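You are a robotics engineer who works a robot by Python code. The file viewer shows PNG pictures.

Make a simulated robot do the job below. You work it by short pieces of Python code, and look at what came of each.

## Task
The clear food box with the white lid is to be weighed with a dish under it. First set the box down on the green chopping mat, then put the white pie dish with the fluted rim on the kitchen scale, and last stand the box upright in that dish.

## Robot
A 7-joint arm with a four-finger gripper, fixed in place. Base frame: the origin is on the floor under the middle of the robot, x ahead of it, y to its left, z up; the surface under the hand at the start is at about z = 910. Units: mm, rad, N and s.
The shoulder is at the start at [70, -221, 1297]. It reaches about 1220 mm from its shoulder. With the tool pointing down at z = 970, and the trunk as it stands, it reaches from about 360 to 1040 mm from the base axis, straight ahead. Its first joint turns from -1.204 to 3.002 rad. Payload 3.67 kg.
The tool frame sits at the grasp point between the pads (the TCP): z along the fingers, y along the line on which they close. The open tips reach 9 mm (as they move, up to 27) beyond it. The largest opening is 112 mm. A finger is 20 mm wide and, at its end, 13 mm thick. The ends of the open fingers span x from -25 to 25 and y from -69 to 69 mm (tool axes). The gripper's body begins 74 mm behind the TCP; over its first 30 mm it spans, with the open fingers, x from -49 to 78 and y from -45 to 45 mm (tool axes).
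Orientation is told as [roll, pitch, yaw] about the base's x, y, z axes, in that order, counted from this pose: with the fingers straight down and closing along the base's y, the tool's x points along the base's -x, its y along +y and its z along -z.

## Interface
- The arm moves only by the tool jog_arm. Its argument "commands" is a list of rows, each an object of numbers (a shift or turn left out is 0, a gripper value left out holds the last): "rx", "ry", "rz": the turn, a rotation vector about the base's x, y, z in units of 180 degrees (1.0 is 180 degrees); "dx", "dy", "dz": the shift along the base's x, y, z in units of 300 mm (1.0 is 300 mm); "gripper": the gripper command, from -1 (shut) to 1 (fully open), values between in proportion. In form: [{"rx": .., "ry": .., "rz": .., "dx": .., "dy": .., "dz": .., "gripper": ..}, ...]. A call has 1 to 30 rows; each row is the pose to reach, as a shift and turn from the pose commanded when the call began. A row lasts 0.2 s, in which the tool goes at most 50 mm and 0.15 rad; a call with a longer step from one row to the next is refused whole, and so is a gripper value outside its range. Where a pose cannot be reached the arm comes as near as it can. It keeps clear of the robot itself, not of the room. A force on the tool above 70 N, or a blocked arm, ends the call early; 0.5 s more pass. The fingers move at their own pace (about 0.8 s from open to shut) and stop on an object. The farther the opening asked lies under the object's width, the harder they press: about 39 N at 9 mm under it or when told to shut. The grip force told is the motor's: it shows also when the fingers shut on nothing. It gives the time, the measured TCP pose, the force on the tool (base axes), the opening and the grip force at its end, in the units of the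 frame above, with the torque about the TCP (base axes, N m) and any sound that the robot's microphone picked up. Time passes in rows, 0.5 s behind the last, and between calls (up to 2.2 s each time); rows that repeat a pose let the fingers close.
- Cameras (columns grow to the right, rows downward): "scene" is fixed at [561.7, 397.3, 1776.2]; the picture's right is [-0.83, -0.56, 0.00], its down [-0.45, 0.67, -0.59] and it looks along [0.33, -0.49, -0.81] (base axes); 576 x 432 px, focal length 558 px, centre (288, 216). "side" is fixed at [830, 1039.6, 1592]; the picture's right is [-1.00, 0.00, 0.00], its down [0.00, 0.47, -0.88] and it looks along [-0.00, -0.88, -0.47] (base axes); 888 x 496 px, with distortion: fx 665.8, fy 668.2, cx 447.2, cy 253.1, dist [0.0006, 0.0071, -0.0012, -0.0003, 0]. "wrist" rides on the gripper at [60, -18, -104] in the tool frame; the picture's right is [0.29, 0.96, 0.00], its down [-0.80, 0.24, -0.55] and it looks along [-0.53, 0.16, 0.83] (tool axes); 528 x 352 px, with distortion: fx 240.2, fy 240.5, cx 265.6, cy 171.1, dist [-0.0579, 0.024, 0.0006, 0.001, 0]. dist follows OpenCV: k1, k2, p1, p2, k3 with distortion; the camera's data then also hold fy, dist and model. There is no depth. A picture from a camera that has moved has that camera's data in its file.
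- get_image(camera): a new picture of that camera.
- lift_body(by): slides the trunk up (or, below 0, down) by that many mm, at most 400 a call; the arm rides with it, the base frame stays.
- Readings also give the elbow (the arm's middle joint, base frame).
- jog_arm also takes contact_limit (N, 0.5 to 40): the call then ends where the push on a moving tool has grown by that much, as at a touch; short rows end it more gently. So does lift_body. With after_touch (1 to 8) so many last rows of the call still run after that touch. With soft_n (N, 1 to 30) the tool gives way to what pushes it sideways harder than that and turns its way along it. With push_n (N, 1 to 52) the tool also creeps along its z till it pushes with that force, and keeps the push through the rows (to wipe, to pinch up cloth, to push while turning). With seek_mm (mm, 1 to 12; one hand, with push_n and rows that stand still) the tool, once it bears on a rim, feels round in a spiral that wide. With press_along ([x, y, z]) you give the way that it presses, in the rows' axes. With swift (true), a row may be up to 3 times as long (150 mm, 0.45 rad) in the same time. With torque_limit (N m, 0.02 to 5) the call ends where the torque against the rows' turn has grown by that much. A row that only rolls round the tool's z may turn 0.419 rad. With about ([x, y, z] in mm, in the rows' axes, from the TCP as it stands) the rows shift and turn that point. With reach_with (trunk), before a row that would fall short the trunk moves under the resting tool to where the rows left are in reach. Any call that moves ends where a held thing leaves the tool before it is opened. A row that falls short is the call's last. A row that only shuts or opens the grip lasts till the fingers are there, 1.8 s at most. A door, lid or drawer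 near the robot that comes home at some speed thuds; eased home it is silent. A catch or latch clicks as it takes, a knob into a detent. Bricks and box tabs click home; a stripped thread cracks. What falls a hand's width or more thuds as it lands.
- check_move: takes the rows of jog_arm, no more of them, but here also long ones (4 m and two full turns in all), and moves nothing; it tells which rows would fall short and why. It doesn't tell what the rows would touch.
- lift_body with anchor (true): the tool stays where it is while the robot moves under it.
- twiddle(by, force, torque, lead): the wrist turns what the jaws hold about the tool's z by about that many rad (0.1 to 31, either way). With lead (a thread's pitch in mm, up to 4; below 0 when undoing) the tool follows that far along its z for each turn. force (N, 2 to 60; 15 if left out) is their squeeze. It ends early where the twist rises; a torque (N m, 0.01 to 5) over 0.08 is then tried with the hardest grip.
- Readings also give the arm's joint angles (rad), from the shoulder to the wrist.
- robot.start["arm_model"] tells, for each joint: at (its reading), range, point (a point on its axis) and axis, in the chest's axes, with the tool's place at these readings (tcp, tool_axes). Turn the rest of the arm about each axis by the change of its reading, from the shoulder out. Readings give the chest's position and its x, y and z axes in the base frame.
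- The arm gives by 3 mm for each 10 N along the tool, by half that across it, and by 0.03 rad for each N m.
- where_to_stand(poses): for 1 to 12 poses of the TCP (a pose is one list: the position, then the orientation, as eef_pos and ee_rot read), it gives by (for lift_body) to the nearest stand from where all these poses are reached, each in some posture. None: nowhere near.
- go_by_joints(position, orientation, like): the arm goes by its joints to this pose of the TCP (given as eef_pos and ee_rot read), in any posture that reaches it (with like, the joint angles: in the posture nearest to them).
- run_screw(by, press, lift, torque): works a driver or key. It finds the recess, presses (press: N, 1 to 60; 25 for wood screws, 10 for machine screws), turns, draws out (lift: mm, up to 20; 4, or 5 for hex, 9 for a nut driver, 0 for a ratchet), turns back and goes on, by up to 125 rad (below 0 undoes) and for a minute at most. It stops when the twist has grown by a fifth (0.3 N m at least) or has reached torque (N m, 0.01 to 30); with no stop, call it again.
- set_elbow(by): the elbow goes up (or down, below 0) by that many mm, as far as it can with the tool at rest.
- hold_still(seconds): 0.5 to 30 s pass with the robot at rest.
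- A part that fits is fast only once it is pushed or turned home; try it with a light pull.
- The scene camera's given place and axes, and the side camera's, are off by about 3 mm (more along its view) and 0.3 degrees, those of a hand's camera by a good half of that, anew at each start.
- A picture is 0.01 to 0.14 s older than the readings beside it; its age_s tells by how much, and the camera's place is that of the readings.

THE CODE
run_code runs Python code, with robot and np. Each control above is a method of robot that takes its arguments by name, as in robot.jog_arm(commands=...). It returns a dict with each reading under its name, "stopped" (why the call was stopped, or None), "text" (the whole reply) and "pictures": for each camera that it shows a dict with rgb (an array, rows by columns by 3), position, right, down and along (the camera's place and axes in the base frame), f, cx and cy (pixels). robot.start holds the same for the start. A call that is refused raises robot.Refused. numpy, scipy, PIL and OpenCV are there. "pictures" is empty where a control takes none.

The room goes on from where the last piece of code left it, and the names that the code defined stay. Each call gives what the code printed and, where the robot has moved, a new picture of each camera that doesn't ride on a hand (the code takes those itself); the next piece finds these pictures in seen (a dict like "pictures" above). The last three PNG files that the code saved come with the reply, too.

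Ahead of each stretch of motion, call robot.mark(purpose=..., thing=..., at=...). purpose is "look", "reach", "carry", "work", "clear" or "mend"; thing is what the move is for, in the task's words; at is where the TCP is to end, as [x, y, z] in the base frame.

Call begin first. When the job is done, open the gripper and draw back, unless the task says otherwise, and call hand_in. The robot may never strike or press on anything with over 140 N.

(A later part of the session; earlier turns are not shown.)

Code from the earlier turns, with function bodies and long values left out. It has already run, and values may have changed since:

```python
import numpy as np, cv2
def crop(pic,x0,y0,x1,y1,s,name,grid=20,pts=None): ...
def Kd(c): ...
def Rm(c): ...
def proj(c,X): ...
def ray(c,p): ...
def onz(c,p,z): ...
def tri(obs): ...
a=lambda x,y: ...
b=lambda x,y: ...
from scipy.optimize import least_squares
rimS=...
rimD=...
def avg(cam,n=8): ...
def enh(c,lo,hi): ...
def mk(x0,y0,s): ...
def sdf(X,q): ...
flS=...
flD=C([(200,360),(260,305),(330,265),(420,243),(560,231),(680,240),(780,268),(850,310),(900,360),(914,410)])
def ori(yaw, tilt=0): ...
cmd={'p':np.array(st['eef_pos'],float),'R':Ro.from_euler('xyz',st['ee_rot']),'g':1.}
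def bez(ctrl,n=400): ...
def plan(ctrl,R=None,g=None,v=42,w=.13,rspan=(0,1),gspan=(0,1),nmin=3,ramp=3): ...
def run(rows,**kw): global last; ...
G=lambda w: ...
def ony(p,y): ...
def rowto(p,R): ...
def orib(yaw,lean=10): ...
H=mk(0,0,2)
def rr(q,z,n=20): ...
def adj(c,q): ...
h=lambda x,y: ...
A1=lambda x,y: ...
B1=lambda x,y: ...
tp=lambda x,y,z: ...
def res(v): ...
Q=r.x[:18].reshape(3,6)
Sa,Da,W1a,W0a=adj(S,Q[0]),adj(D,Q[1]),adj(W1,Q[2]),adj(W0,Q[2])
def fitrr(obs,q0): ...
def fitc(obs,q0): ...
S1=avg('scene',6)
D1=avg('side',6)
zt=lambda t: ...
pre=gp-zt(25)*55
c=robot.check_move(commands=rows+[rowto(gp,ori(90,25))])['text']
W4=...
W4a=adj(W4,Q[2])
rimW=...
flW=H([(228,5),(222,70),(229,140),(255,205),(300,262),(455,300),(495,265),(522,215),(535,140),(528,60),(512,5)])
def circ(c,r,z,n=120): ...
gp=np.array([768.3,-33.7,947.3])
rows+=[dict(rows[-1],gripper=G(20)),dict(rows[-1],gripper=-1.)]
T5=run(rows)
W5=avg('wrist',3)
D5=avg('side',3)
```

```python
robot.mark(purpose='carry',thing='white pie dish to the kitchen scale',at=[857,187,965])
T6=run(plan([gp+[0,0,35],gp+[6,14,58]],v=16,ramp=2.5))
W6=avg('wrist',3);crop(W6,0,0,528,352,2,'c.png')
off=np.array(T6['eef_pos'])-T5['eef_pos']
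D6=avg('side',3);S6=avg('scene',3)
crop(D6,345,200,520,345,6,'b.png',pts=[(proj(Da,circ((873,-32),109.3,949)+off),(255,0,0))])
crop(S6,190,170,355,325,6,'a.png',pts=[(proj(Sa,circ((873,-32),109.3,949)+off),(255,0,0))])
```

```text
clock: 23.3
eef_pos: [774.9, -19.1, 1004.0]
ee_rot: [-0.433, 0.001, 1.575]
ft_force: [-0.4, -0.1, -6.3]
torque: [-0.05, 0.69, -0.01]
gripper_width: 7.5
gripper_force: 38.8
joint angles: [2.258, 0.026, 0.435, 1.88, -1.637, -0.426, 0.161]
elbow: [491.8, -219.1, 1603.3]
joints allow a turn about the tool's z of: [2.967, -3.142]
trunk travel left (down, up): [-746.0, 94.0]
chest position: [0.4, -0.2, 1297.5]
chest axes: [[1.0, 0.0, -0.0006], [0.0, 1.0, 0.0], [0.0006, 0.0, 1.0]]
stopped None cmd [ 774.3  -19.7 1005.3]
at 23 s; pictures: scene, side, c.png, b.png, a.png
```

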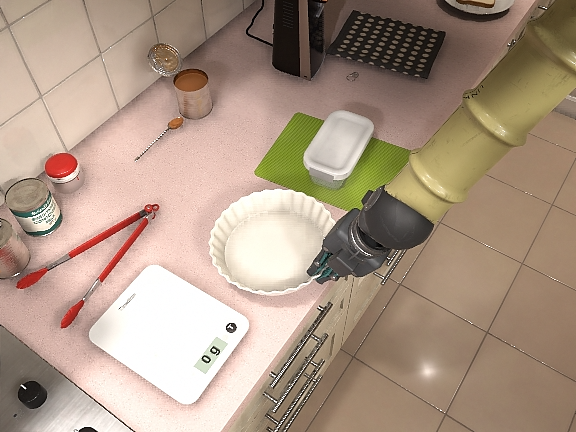

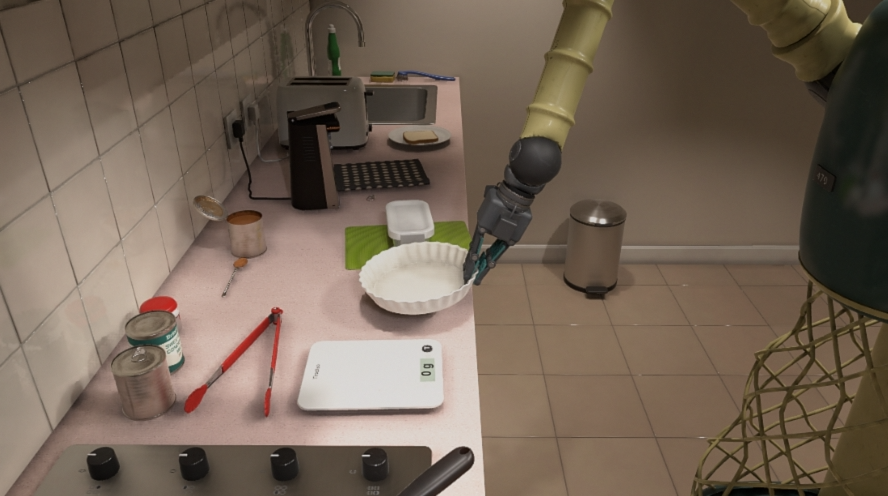

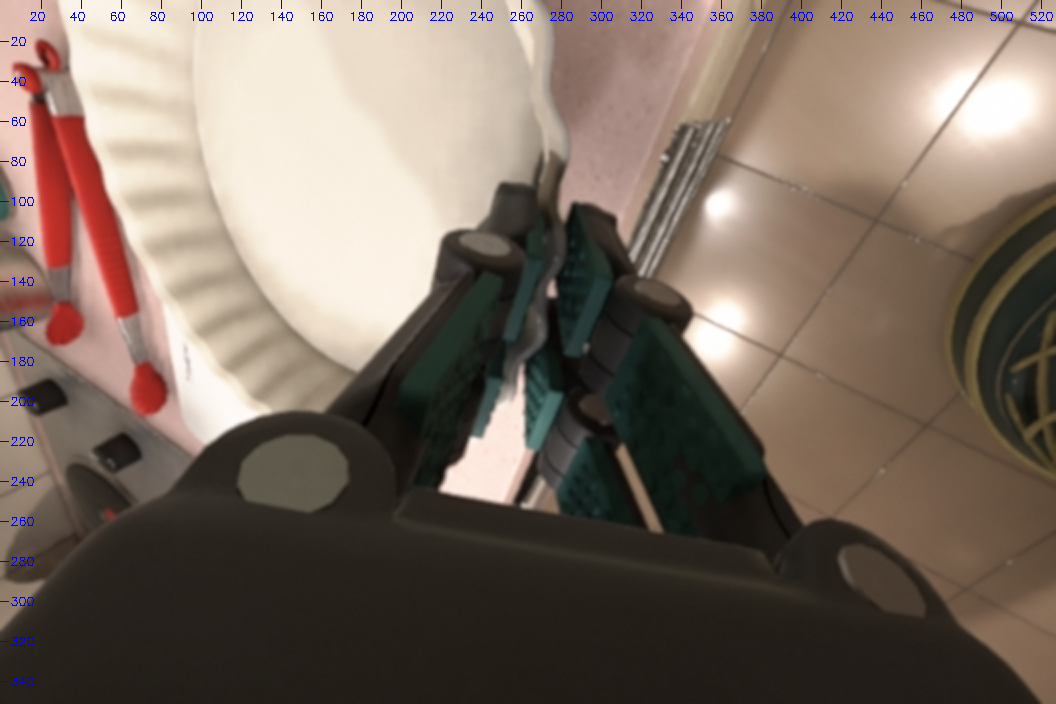

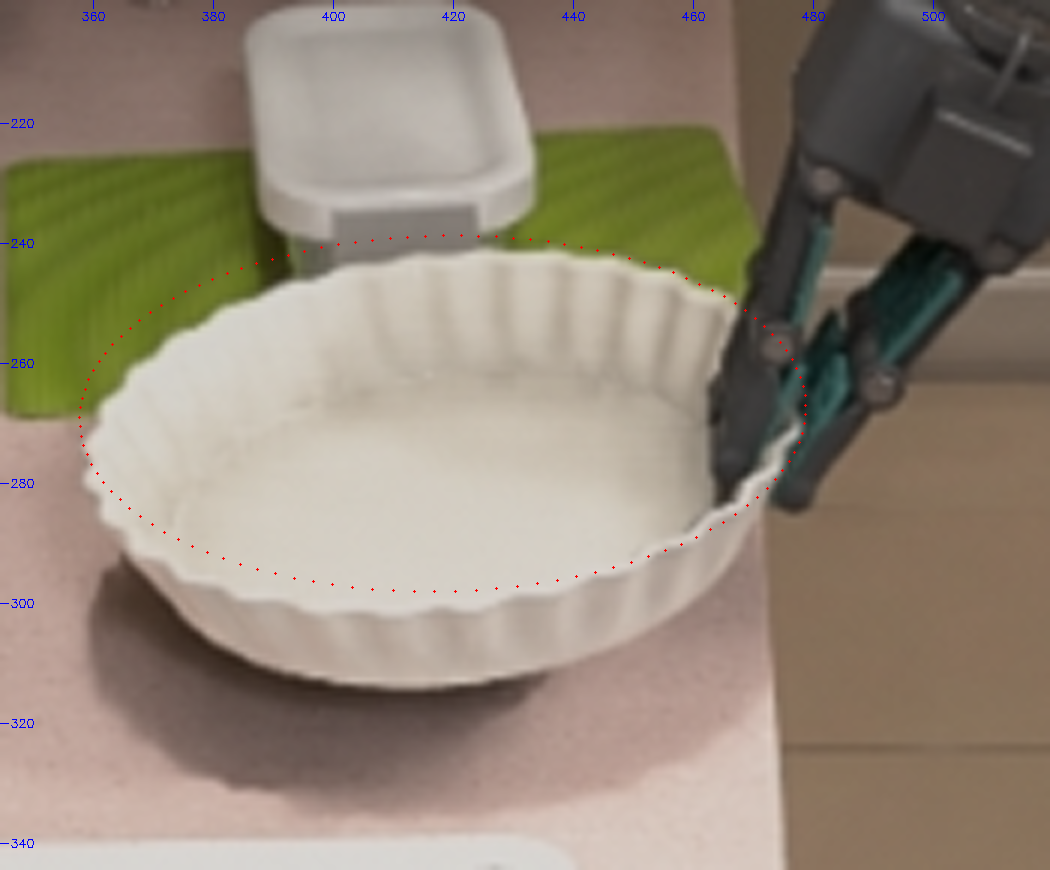

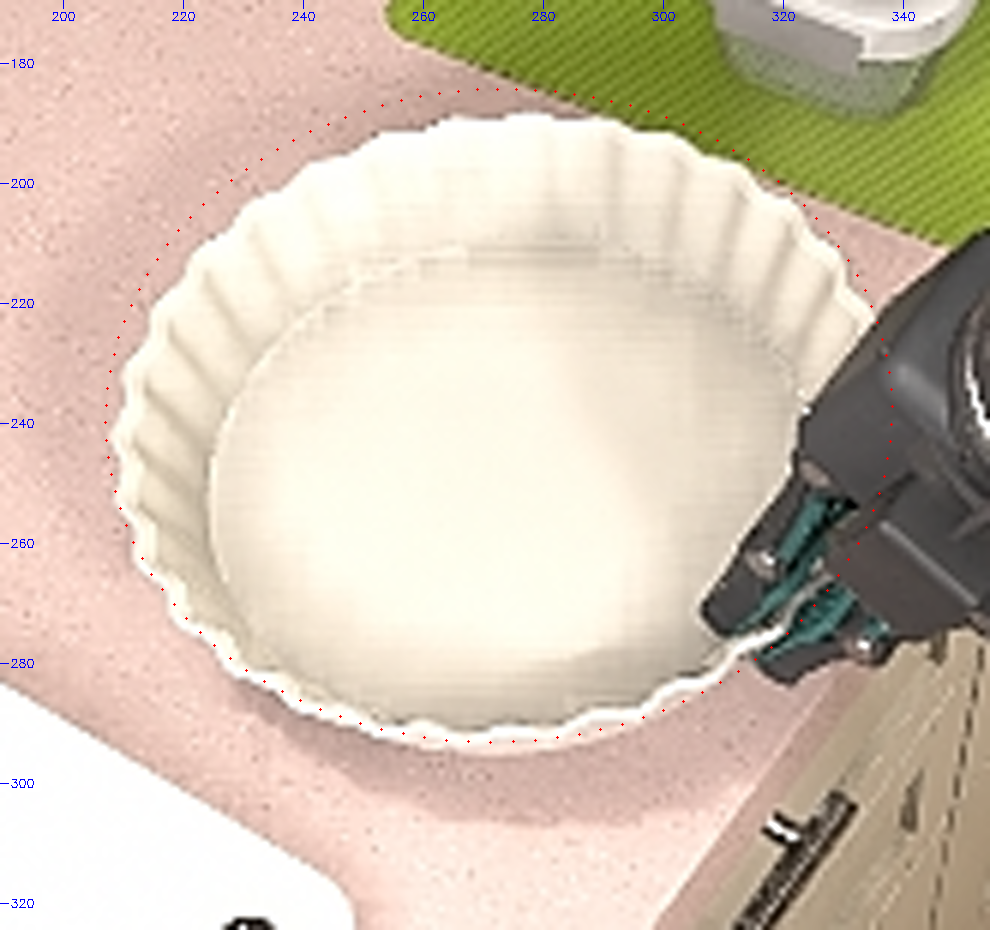

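```python
r6D=mk(345,200,6)([(83,478),(86,440),(103,405),(133,368),(175,338),(220,312),(272,288),(325,270),(380,258),(440,252),(500,250),(550,253),(605,258),(655,268),(695,283),(105,523),(140,560),(190,585),(260,604),(340,613),(420,612),(500,602),(570,587),(640,560),(700,530),(745,498),(780,462),(800,428)])
r6S=mk(190,170,6)([(113,435),(124,375),(152,315),(192,255),(245,207),(310,163),(385,133),(460,118),(535,113),(610,120),(675,135),(738,162),(792,200),(835,250),(868,310),(115,490),(135,555),(175,615),(230,672),(305,714),(390,742),(480,753),(565,745),(650,718),(720,680)])
r6W=H([(60,10),(72,90),(86,155),(105,215),(135,270),(168,322),(208,368),(250,402),(566,150),(553,40)])
S6a,D6a,W6a=adj(S6,Q[0]),adj(D6,Q[1]),adj(W6,Q[2])
def fitt(obs,q0,R=109.3):
    def f(q):
        n=np.array([np.sin(q[3]),np.sin(q[4]),1.]);n/=np.linalg.norm(n);o=[]
        for c,p in obs:
            r=ray(c,p);X=c['position']+r*(((q[:3]-c['position'])@n)/(r@n))[:,None];o+=list(np.linalg.norm(X-q[:3],axis=1)-R)
        return np.array(o)
    r=least_squares(f,q0);return r.x[:3],np.degrees(r.x[3:]),r.fun.std()
print(fitt([(S6a,r6S),(D6a,r6D),(W6a,r6W)],[878,-17,995,0,0]))
print(fitt([(S6a,r6S),(D6a,r6D)],[878,-17,995,0,0]))
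crop(enh(S6,170,255),80,245,260,410,6,'a.png',10,pts=[(proj(Sa,circ((960,189),90,927)),(255,0,0))])
crop(enh(D6,60,235),290,325,450,420,7,'b.png',10,pts=[(proj(Da,circ((960,189),90,927)),(255,0,0))])
print('tongs',onz(Sa,[(146,222),(100,280),(65,325),(80,303)],920))
```

```text
(array([878.8, -16. , 997.8]), array([4.2, 0.1]), np.float64(1.9616683352294866))
(array([878.9, -16.2, 997.4]), array([4.9, 0.3]), np.float64(1.000471933101382))
tongs [[1127.7   48.2  920. ]
 [1108.8  186.2  920. ]
 [1094.9  280.   920. ]
 [1104.5  237.4  920. ]]
at 23 s; pictures: a.png, b.png
```

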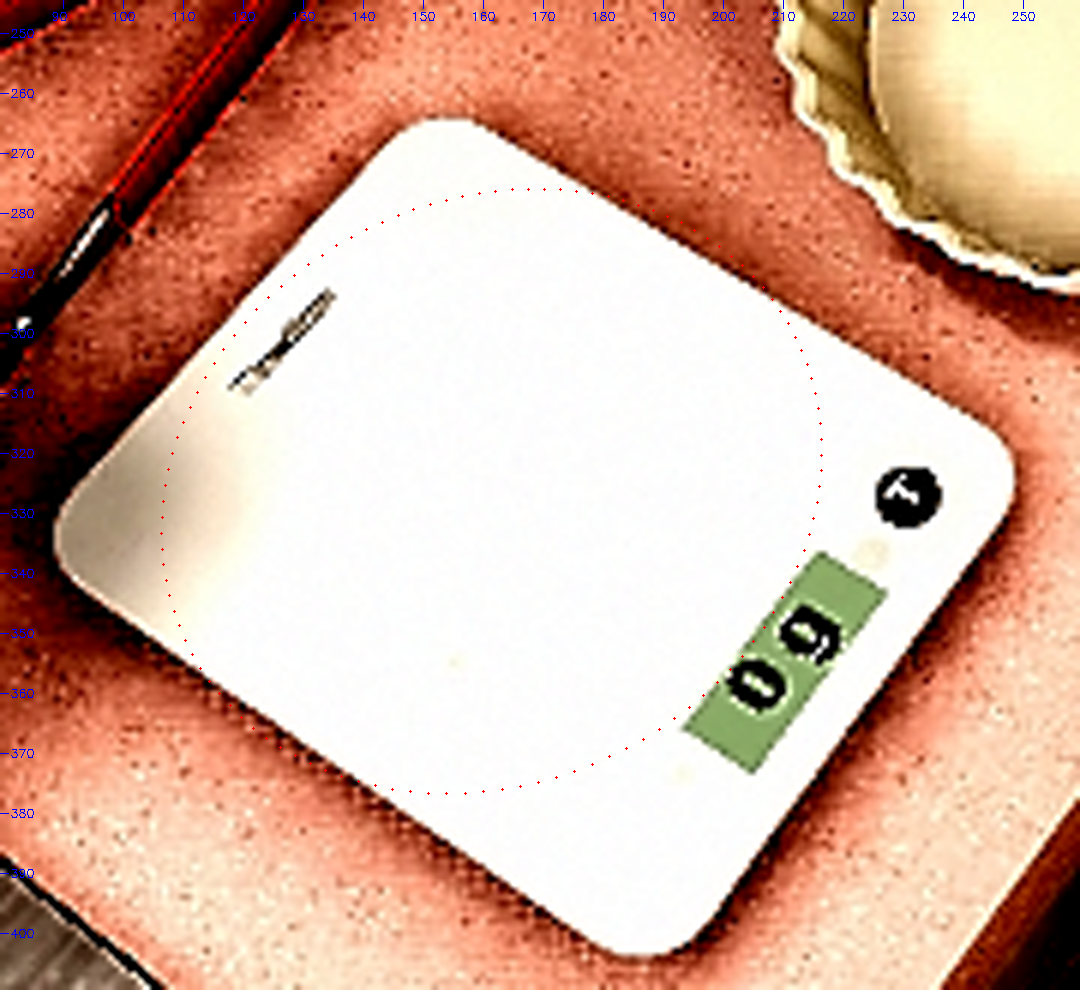

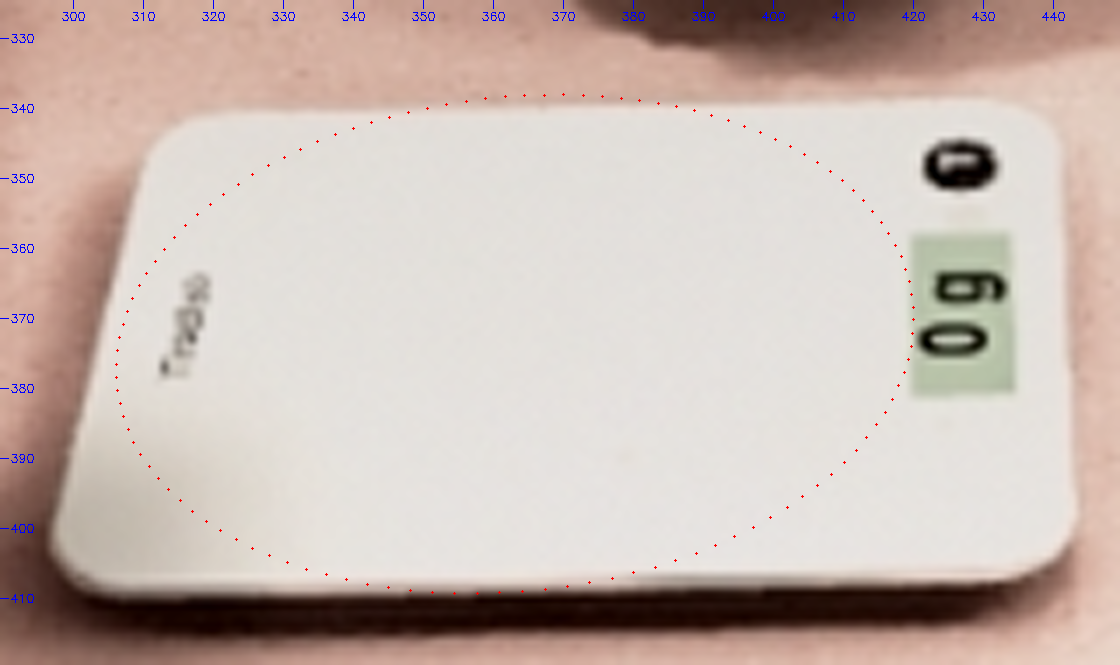

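```python
robot.mark(purpose='carry',thing='white pie dish to the kitchen scale',at=[856,186,966])
rows=plan([[795,35,1025],[856,180,1025],[856,186,1010],[856,186,980]],ori(90,28.7),v=28,rspan=(0,.7),ramp=3.5)
c=robot.check_move(commands=rows+[rowto([856,186,960],ori(90,28.7))])['text'];print(len(rows),c)
if 'every row' in c:
    r=run(rows)
    if not r['stopped'] and r['ft_force'][2]<-4.5:
        T7=run(plan([[856,186,962]],v=2.5,ramp=.5),contact_limit=6)
    W7=avg('wrist',3);crop(W7,0,0,528,352,2,'c.png')
    D7=avg('side',3);S7=avg('scene',3)
    crop(D7,280,280,470,425,6,'b.png',pts=[(proj(Da,circ((960,189),109.3,966.5)),(255,0,0))])
    crop(S7,70,240,270,410,5,'a.png',pts=[(proj(Sa,circ((960,189),109.3,966.5)),(255,0,0))])
```

```text
13 every row is in reach
clock: 26.7
eef_pos: [856.0, 186.4, 980.6]
ee_rot: [-0.505, 0.0, 1.578]
ft_force: [0.1, -0.1, -6.0]
torque: [0.01, 0.63, -0.02]
gripper_width: 7.5
gripper_force: 39.1
joint angles: [2.04, -0.201, 0.607, 1.436, -1.438, -0.616, 0.01]
elbow: [536.1, -98.2, 1497.5]
joints allow a turn about the tool's z of: [1.745, -2.967]
trunk travel left (down, up): [-746.0, 94.0]
chest position: [1.2, 1.2, 1297.6]
chest axes: [[1.0, 0.0001, -0.0008], [-0.0001, 1.0, -0.0001], [0.0008, 0.0001, 1.0]]
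stopped None cmd [856. 186. 980.]
clock: 29.0
eef_pos: [856.2, 185.8, 966.8]
ee_rot: [-0.515, 0.003, 1.579]
ft_force: [-0.3, 1.0, -3.5]
torque: [-0.11, 0.36, 0.07]
gripper_width: 7.5
gripper_force: 39.1
joint angles: [2.028, -0.216, 0.581, 1.436, -1.471, -0.593, 0.052]
elbow: [534.4, -88.7, 1492.5]
joints allow a turn about the tool's z of: [2.094, -2.967]
trunk travel left (down, up): [-746.0, 94.0]
chest position: [-0.2, -0.0, 1298.9]
chest axes: [[1.0, 0.0, -0.0005], [0.0, 1.0, 0.0001], [0.0005, -0.0001, 1.0]]
stopped in row 8: the force on the tool changed by as much as was asked; the commanded pose now lies on the row's line, as far along as the tool got
stopped stopped in row 8: the force on the tool changed by as much as was asked; the commanded pose now lies on the row's line, as far along as the tool got cmd [856.2 185.8 966.8]
at 29 s; pictures: scene, side, c.png, b.png, a.png
```

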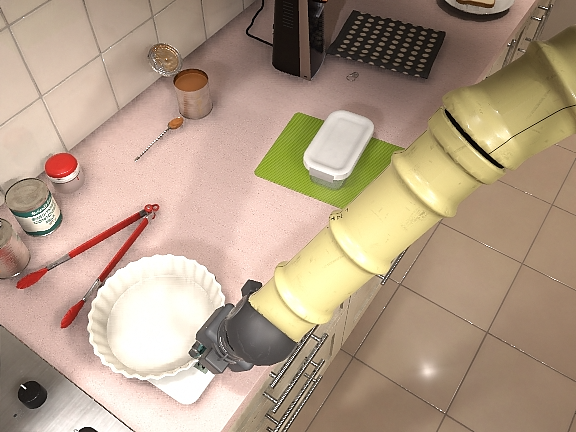

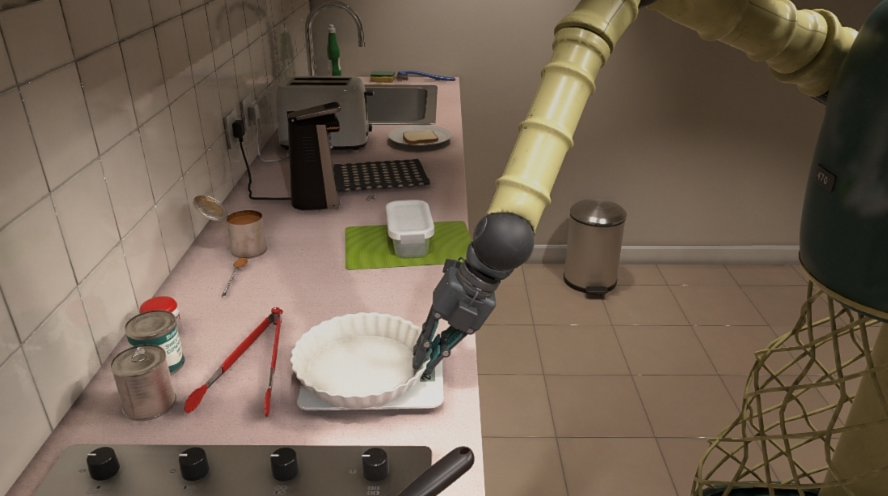

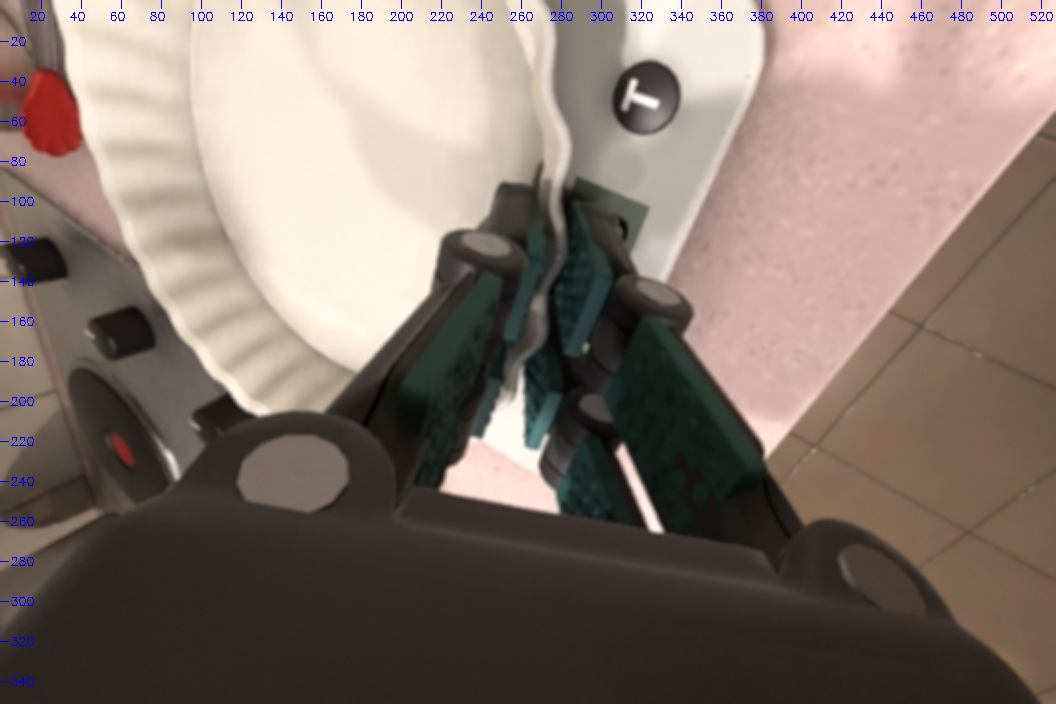

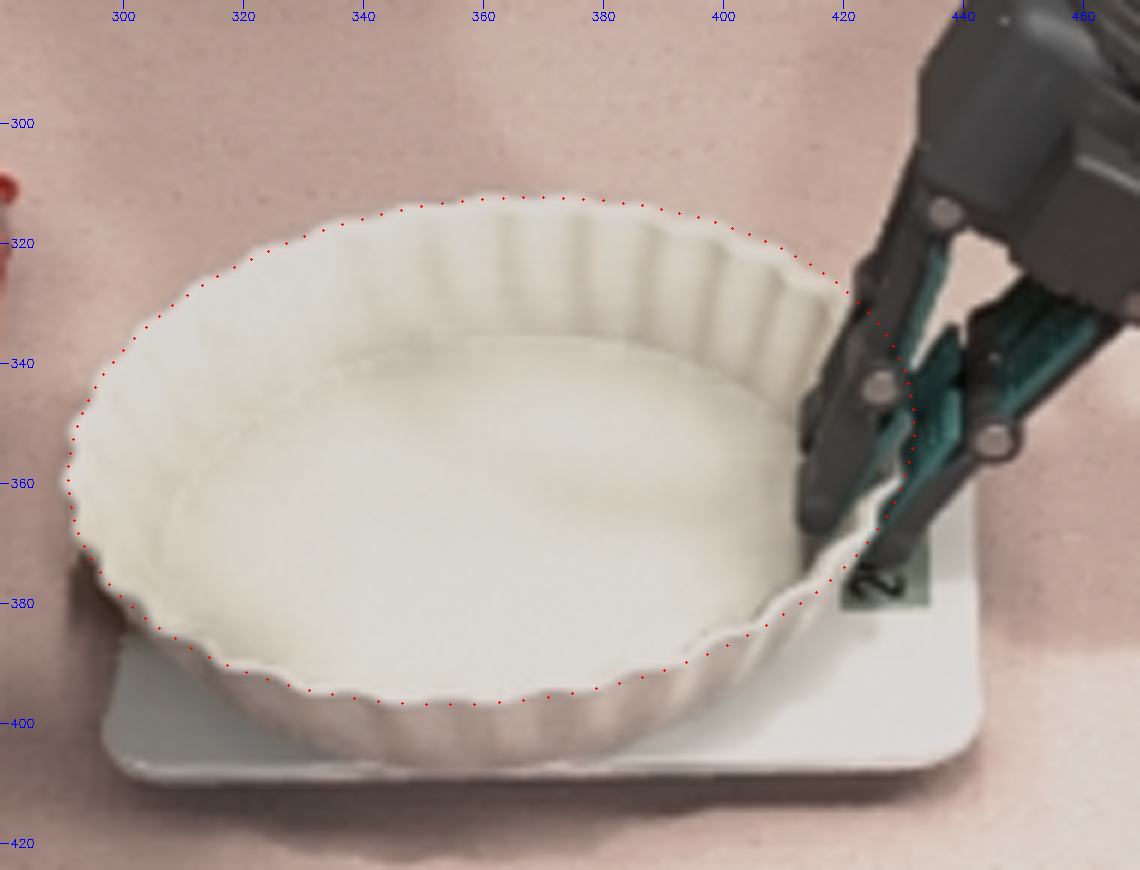

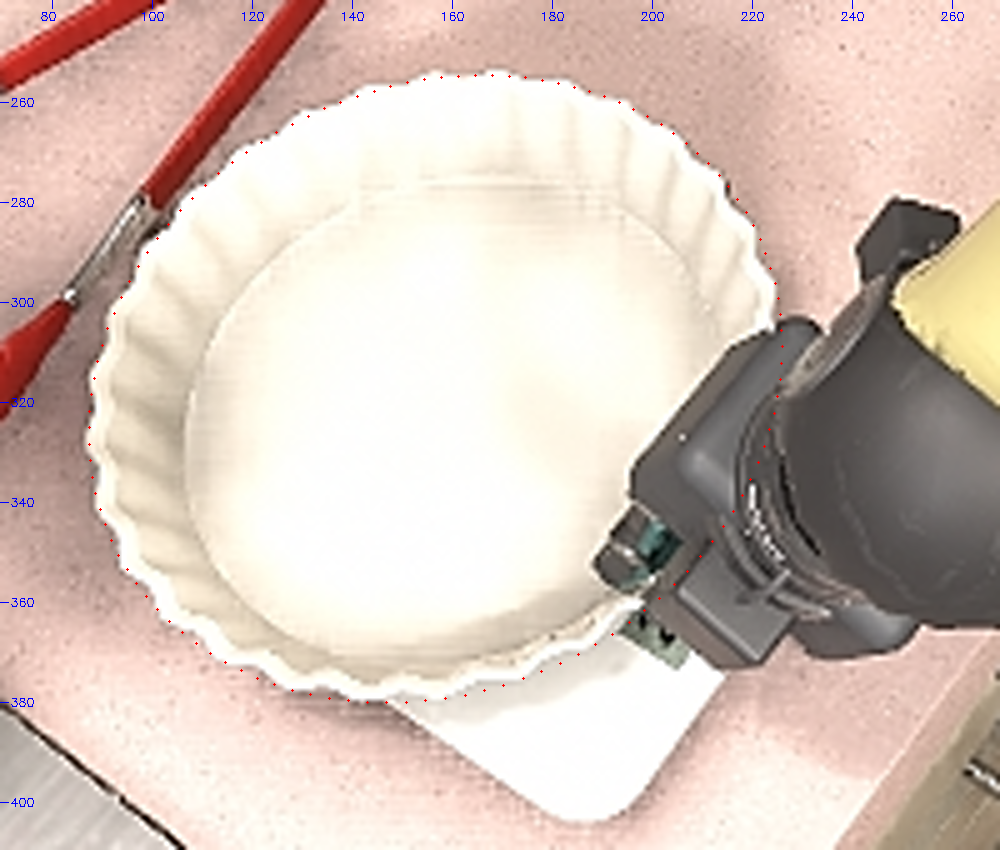

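```python
cmd['R']=ori(90,28.7)
out=cmd['p']-zt(26)*52
robot.mark(purpose='clear',thing='white pie dish on the kitchen scale',at=out.tolist())
cmd['g']=G(19)
rows=[dict(gripper=G(19))]+plan([out],g=G(36),v=18,ramp=2)
r=run(rows)
rows=plan([out-zt(26)*45+[0,-25,0],[900,-260,1085],[911,-288,1060],[911,-288,1015]],orib(97.8),g=1.,rspan=(.08,.8),gspan=(.1,.6))
c=robot.check_move(commands=rows)['text'];print(len(rows),c)
if 'every row' in c and not r['stopped']:
    robot.mark(purpose='reach',thing='clear food box with the white lid',at=[911,-288,965])
    T8=run(rows)
    W8=avg('wrist',3);W8a=adj(W8,Q[2])
    Lb=rr([911,-286.5,np.radians(8),49,85,28.5],977)
    crop(W8,0,0,528,352,2,'c.png',pts=[(proj(W8a,Lb),(255,0,0))])
    D8=avg('side',4);S8=avg('scene',4)
    crop(D8,280,280,470,425,6,'b.png',pts=[(proj(Da,circ((960,189),109.3,966.5)),(255,0,0))])
    crop(S8,70,240,270,410,5,'a.png',pts=[(proj(Sa,circ((960,189),109.3,966.5)),(255,0,0))])
```

```text
clock: 30.9
eef_pos: [833.9, 187.7, 1012.2]
ee_rot: [-0.505, -0.001, 1.578]
ft_force: [-1.1, 0.0, 0.7]
torque: [-0.03, -0.03, -0.01]
gripper_width: 34.5
gripper_force: 0.1
joint angles: [2.11, -0.194, 0.627, 1.51, -1.429, -0.623, 0.037]
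elbow: [519.6, -99.4, 1535.3]
joints allow a turn about the tool's z of: [1.92, -2.967]
trunk travel left (down, up): [-746.0, 94.0]
chest position: [-0.6, 0.3, 1298.8]
chest axes: [[1.0, 0.0, -0.0002], [0.0, 1.0, -0.0001], [0.0002, 0.0001, 1.0]]
stopped None cmd [ 833.4  185.8 1013.5]
16 every row is in reach
clock: 34.5
eef_pos: [911.4, -288.3, 1014.1]
ee_rot: [-0.007, -0.179, 1.71]
ft_force: [-0.4, -0.3, -0.1]
torque: [-0.02, -0.01, 0.01]
gripper_width: 111.6
gripper_force: 0.0
joint angles: [1.89, 0.593, 0.819, 1.246, -0.913, -1.096, -1.344]
elbow: [499.6, -489.1, 1415.1]
joints allow a turn about the tool's z of: [5.411, -1.745]
trunk travel left (down, up): [-746.0, 94.0]
chest position: [-0.2, -1.2, 1298.4]
chest axes: [[1.0, -0.0001, -0.0001], [0.0001, 1.0, 0.0006], [0.0001, -0.0006, 1.0]]
stopped None cmd [ 911. -288. 1015.]
at 35 s; pictures: scene, side, c.png, b.png, a.png
```

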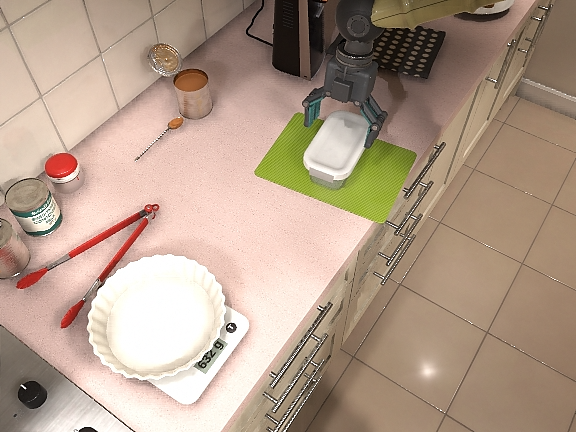

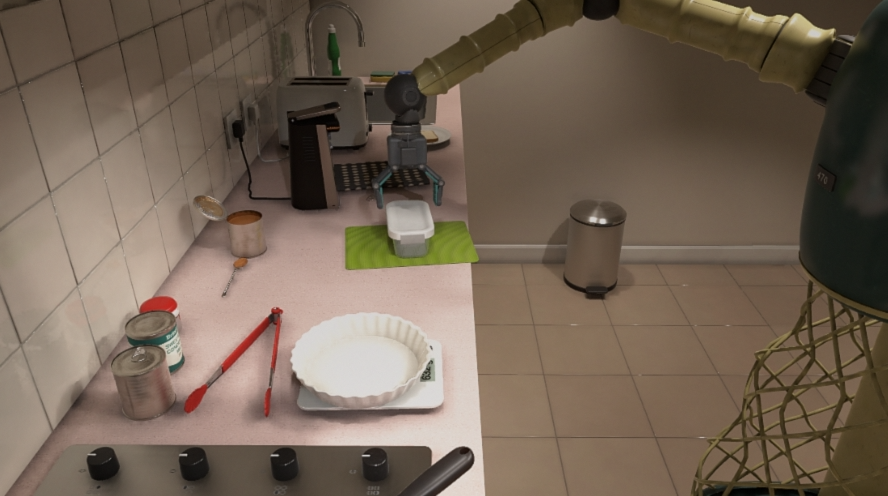

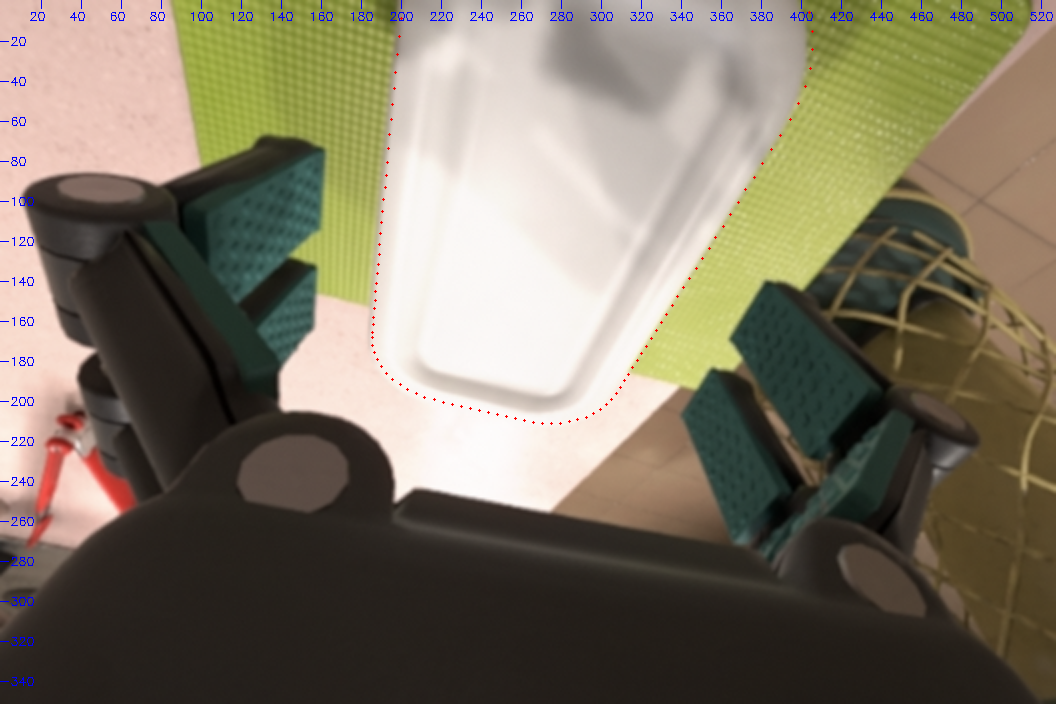

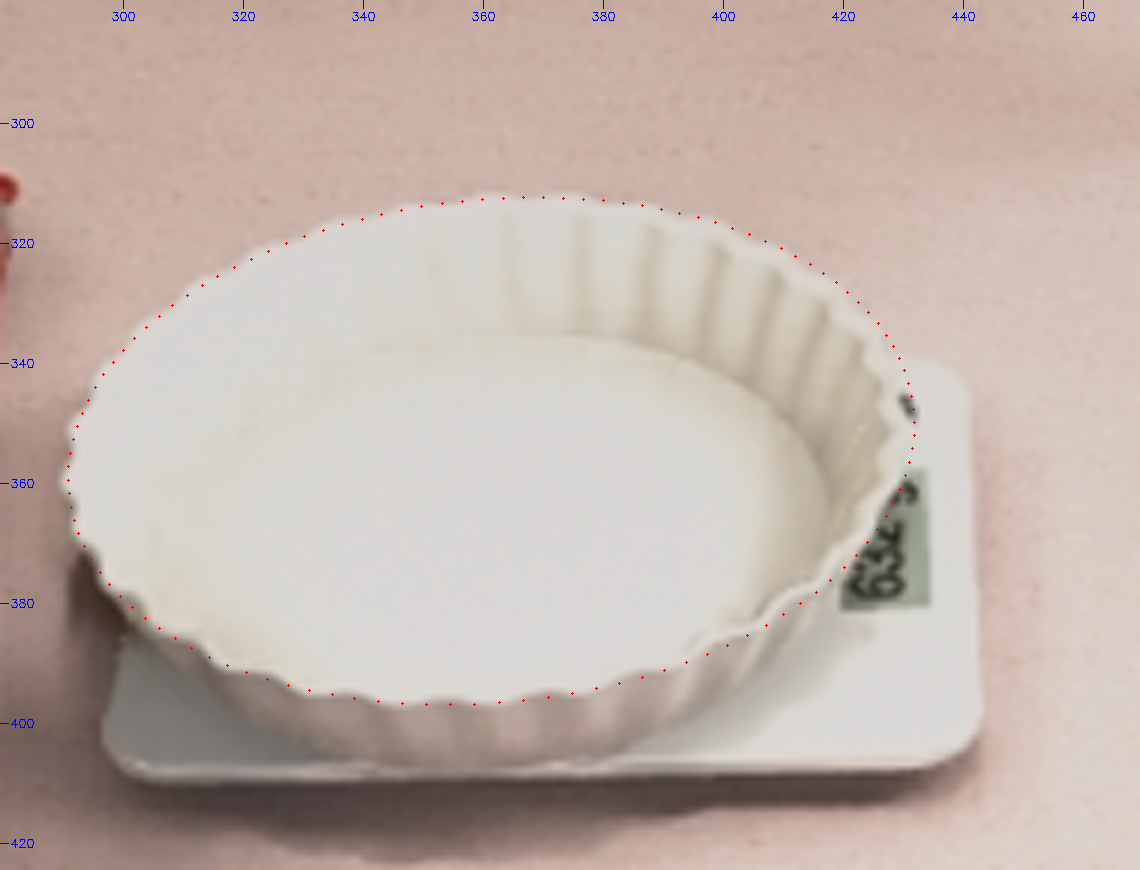

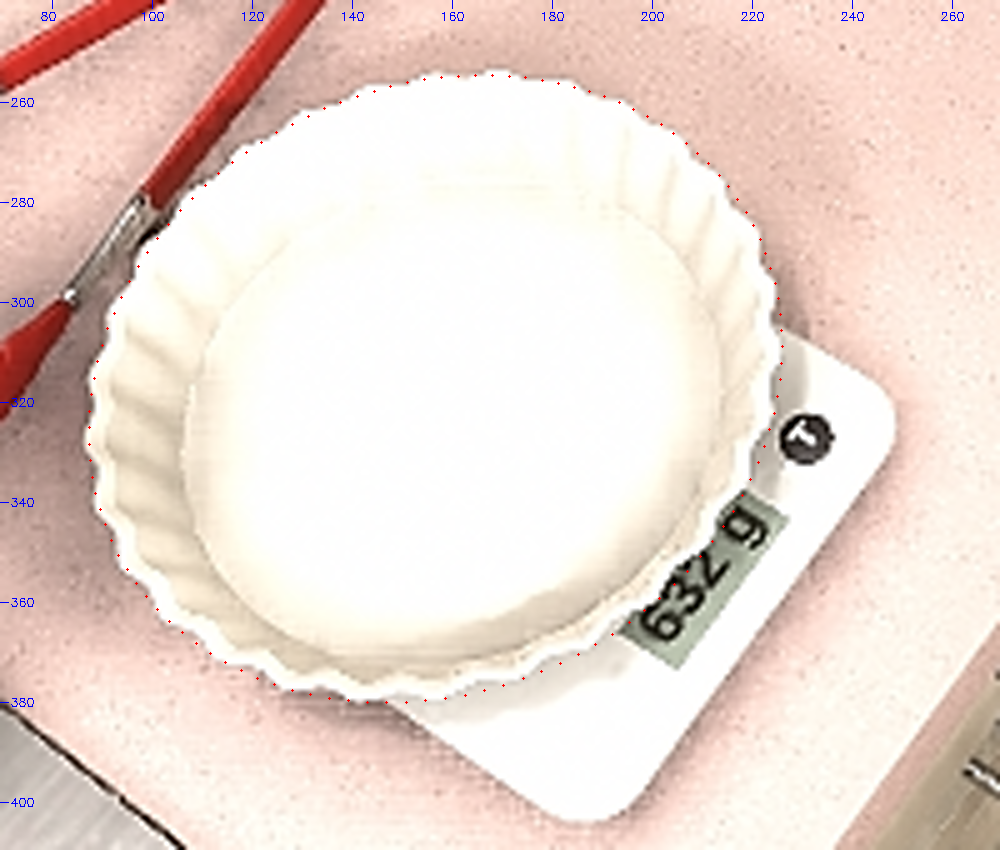

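```python
robot.mark(purpose='reach',thing='clear food box with the white lid',at=[911.5,-288,965])
rows=plan([[911.5,-288,965]],v=18,ramp=2)
rows+=[dict(rows[-1]),dict(rows[-1],gripper=G(92.5))]
T9=run(rows)
W9=avg('wrist',2);crop(W9,0,0,528,352,2,'c.png',pts=[(proj(adj(W9,Q[2]),Lb),(255,0,0))])
rows=plan([[911.5,-288,1060],[915,-250,1085],[958,165,1095],[960.5,187.5,1105],[960.5,187.5,1075],[960.5,187.5,1003]],orib(91),v=42,rspan=(.15,.8),ramp=4)
print(np.array([[r['dx'],r['dy'],r['dz']] for r in rows])*300+cmd['p'])
print(robot.check_move(commands=rows+[rowto([960.5,187.5,980],orib(91))])['text'])
```

```text
clock: 36.3
eef_pos: [912.5, -287.7, 964.1]
ee_rot: [-0.005, -0.179, 1.71]
ft_force: [-1.0, 0.2, 1.3]
mean force: [0.05, -0.3, 0.51]
torque: [-0.02, 0.0, 0.01]
gripper_width: 97.2
gripper_force: 15.6
joint angles: [1.824, 0.583, 0.822, 1.223, -0.929, -1.051, -1.354]
elbow: [508.5, -484.1, 1384.9]
joints allow a turn about the tool's z of: [5.411, -1.745]
trunk travel left (down, up): [-746.0, 94.0]
chest position: [-0.2, -1.1, 1298.2]
chest axes: [[1.0, 0.0, -0.0001], [0.0, 1.0, 0.0006], [0.0001, -0.0006, 1.0]]
stopped None cmd [ 911.5 -288.   965. ]
[[ 911.5 -288.   969.9]
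 [ 911.6 -286.9  984.7]
 [ 912.3 -279.7 1008.1]
 [ 914.7 -256.1 1032.8]
 [ 918.3 -220.8 1049.8]
 [ 922.2 -183.1 1060.8]
 [ 926.1 -144.7 1068.7]
 [ 930.1 -105.9 1074.8]
 [ 934.1  -66.9 1079.4]
 [ 938.1  -27.8 1083. ]
 [ 942.2   11.4 1085.7]
 [ 946.3   50.6 1087.2]
 [ 950.3   89.9 1087.3]
 [ 954.4  129.  1084.7]
 [ 958.3  166.8 1074.6]
 [ 960.3  185.6 1047.3]
 [ 960.5  187.4 1022.7]
 [ 960.5  187.5 1007.9]
 [ 960.5  187.5 1003. ]]
every row is in reach
at 36 s; pictures: scene, side, c.png
```

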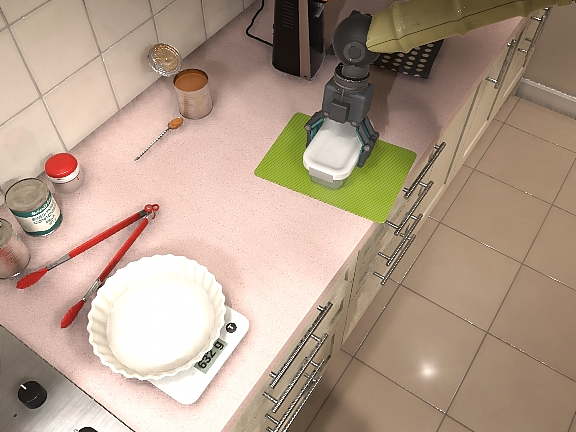

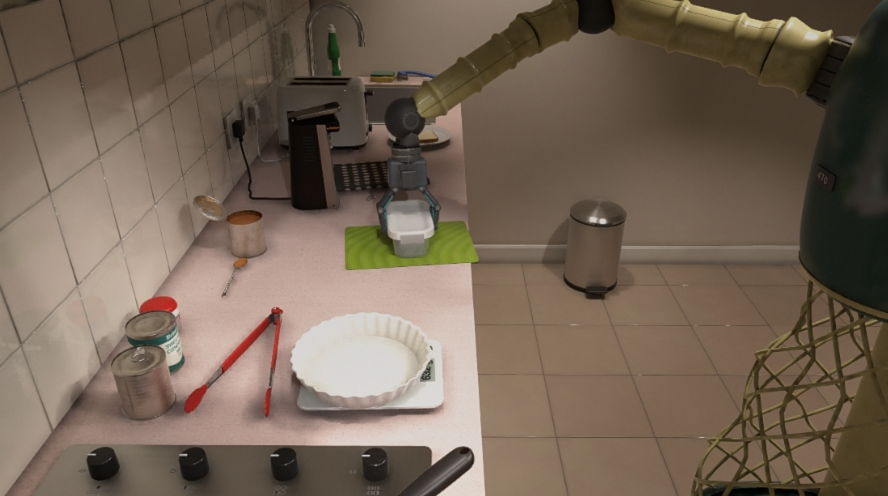

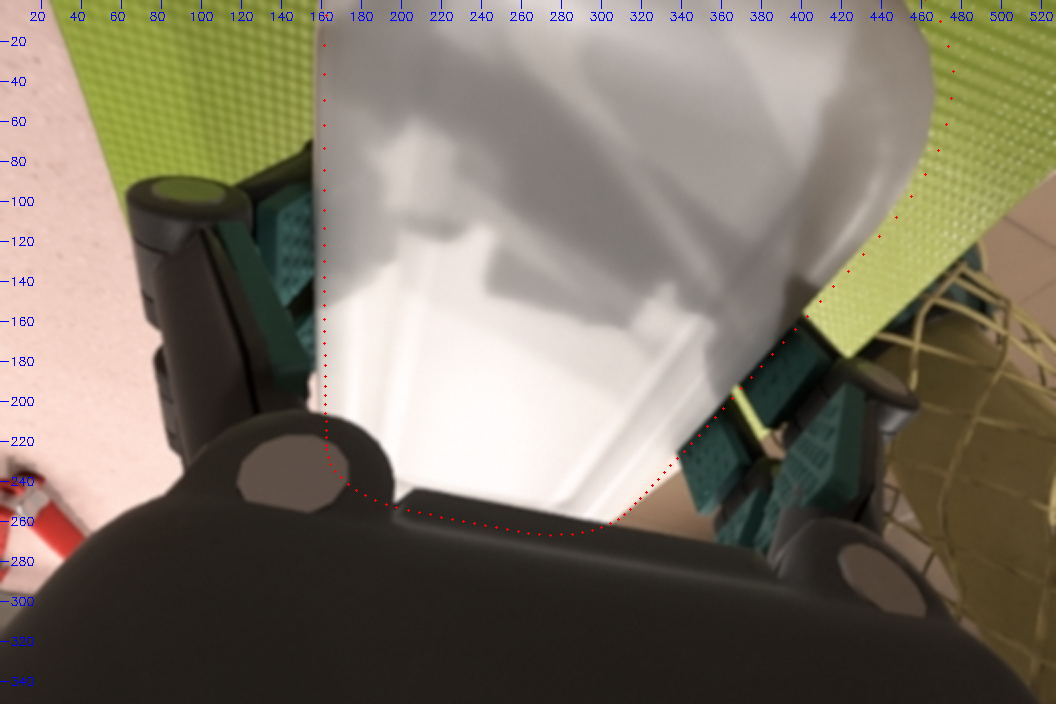

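```python
robot.mark(purpose='carry',thing='clear food box into the white pie dish',at=[960.5,187.5,985])
r=run(rows)
if not r['stopped'] and np.linalg.norm(np.array(r['eef_pos'])[:2]-[960.5,187.5])<3:
    T10=run(plan([[960.5,187.5,979]],v=3,ramp=.5),contact_limit=3)
D10=avg('side',4);S10=avg('scene',4)
crop(D10,280,260,470,425,6,'b.png')
crop(S10,70,230,270,410,5,'a.png')
```

```text
clock: 40.6
eef_pos: [960.9, 188.9, 1001.2]
ee_rot: [-0.003, -0.18, 1.596]
ft_force: [-0.2, -0.1, -1.6]
torque: [0.01, -0.02, -0.05]
gripper_width: 97.2
gripper_force: 15.3
joint angles: [1.695, -0.138, 0.92, 0.679, -0.799, -1.166, -0.967]
elbow: [581.1, -121.2, 1338.2]
joints allow a turn about the tool's z of: [4.189, -2.094]
trunk travel left (down, up): [-746.0, 94.0]
chest position: [0.9, -0.5, 1296.7]
chest axes: [[1.0, 0.0001, -0.0003], [-0.0001, 1.0, 0.0001], [0.0003, -0.0001, 1.0]]
stopped None cmd [ 960.5  187.5 1003. ]
clock: 42.5
eef_pos: [961.2, 188.2, 985.7]
ee_rot: [-0.003, -0.18, 1.596]
ft_force: [-1.1, -0.6, -1.5]
torque: [-0.01, 0.01, -0.01]
gripper_width: 97.2
gripper_force: 15.2
joint angles: [1.674, -0.147, 0.911, 0.656, -0.798, -1.159, -0.979]
elbow: [580.0, -119.6, 1327.4]
joints allow a turn about the tool's z of: [4.189, -2.094]
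trunk travel left (down, up): [-746.0, 94.0]
chest position: [0.8, -0.5, 1296.6]
chest axes: [[1.0, 0.0, -0.0002], [0.0, 1.0, 0.0], [0.0002, 0.0, 1.0]]
stopped in row 7: the force on the tool changed by as much as was asked; the commanded pose now lies on the row's line, as far along as the tool got
stopped stopped in row 7: the force on the tool changed by as much as was asked; the commanded pose now lies on the row's line, as far along as the tool got cmd [961.2 188.2 985.7]
at 43 s; pictures: scene, side, b.png, a.png
```

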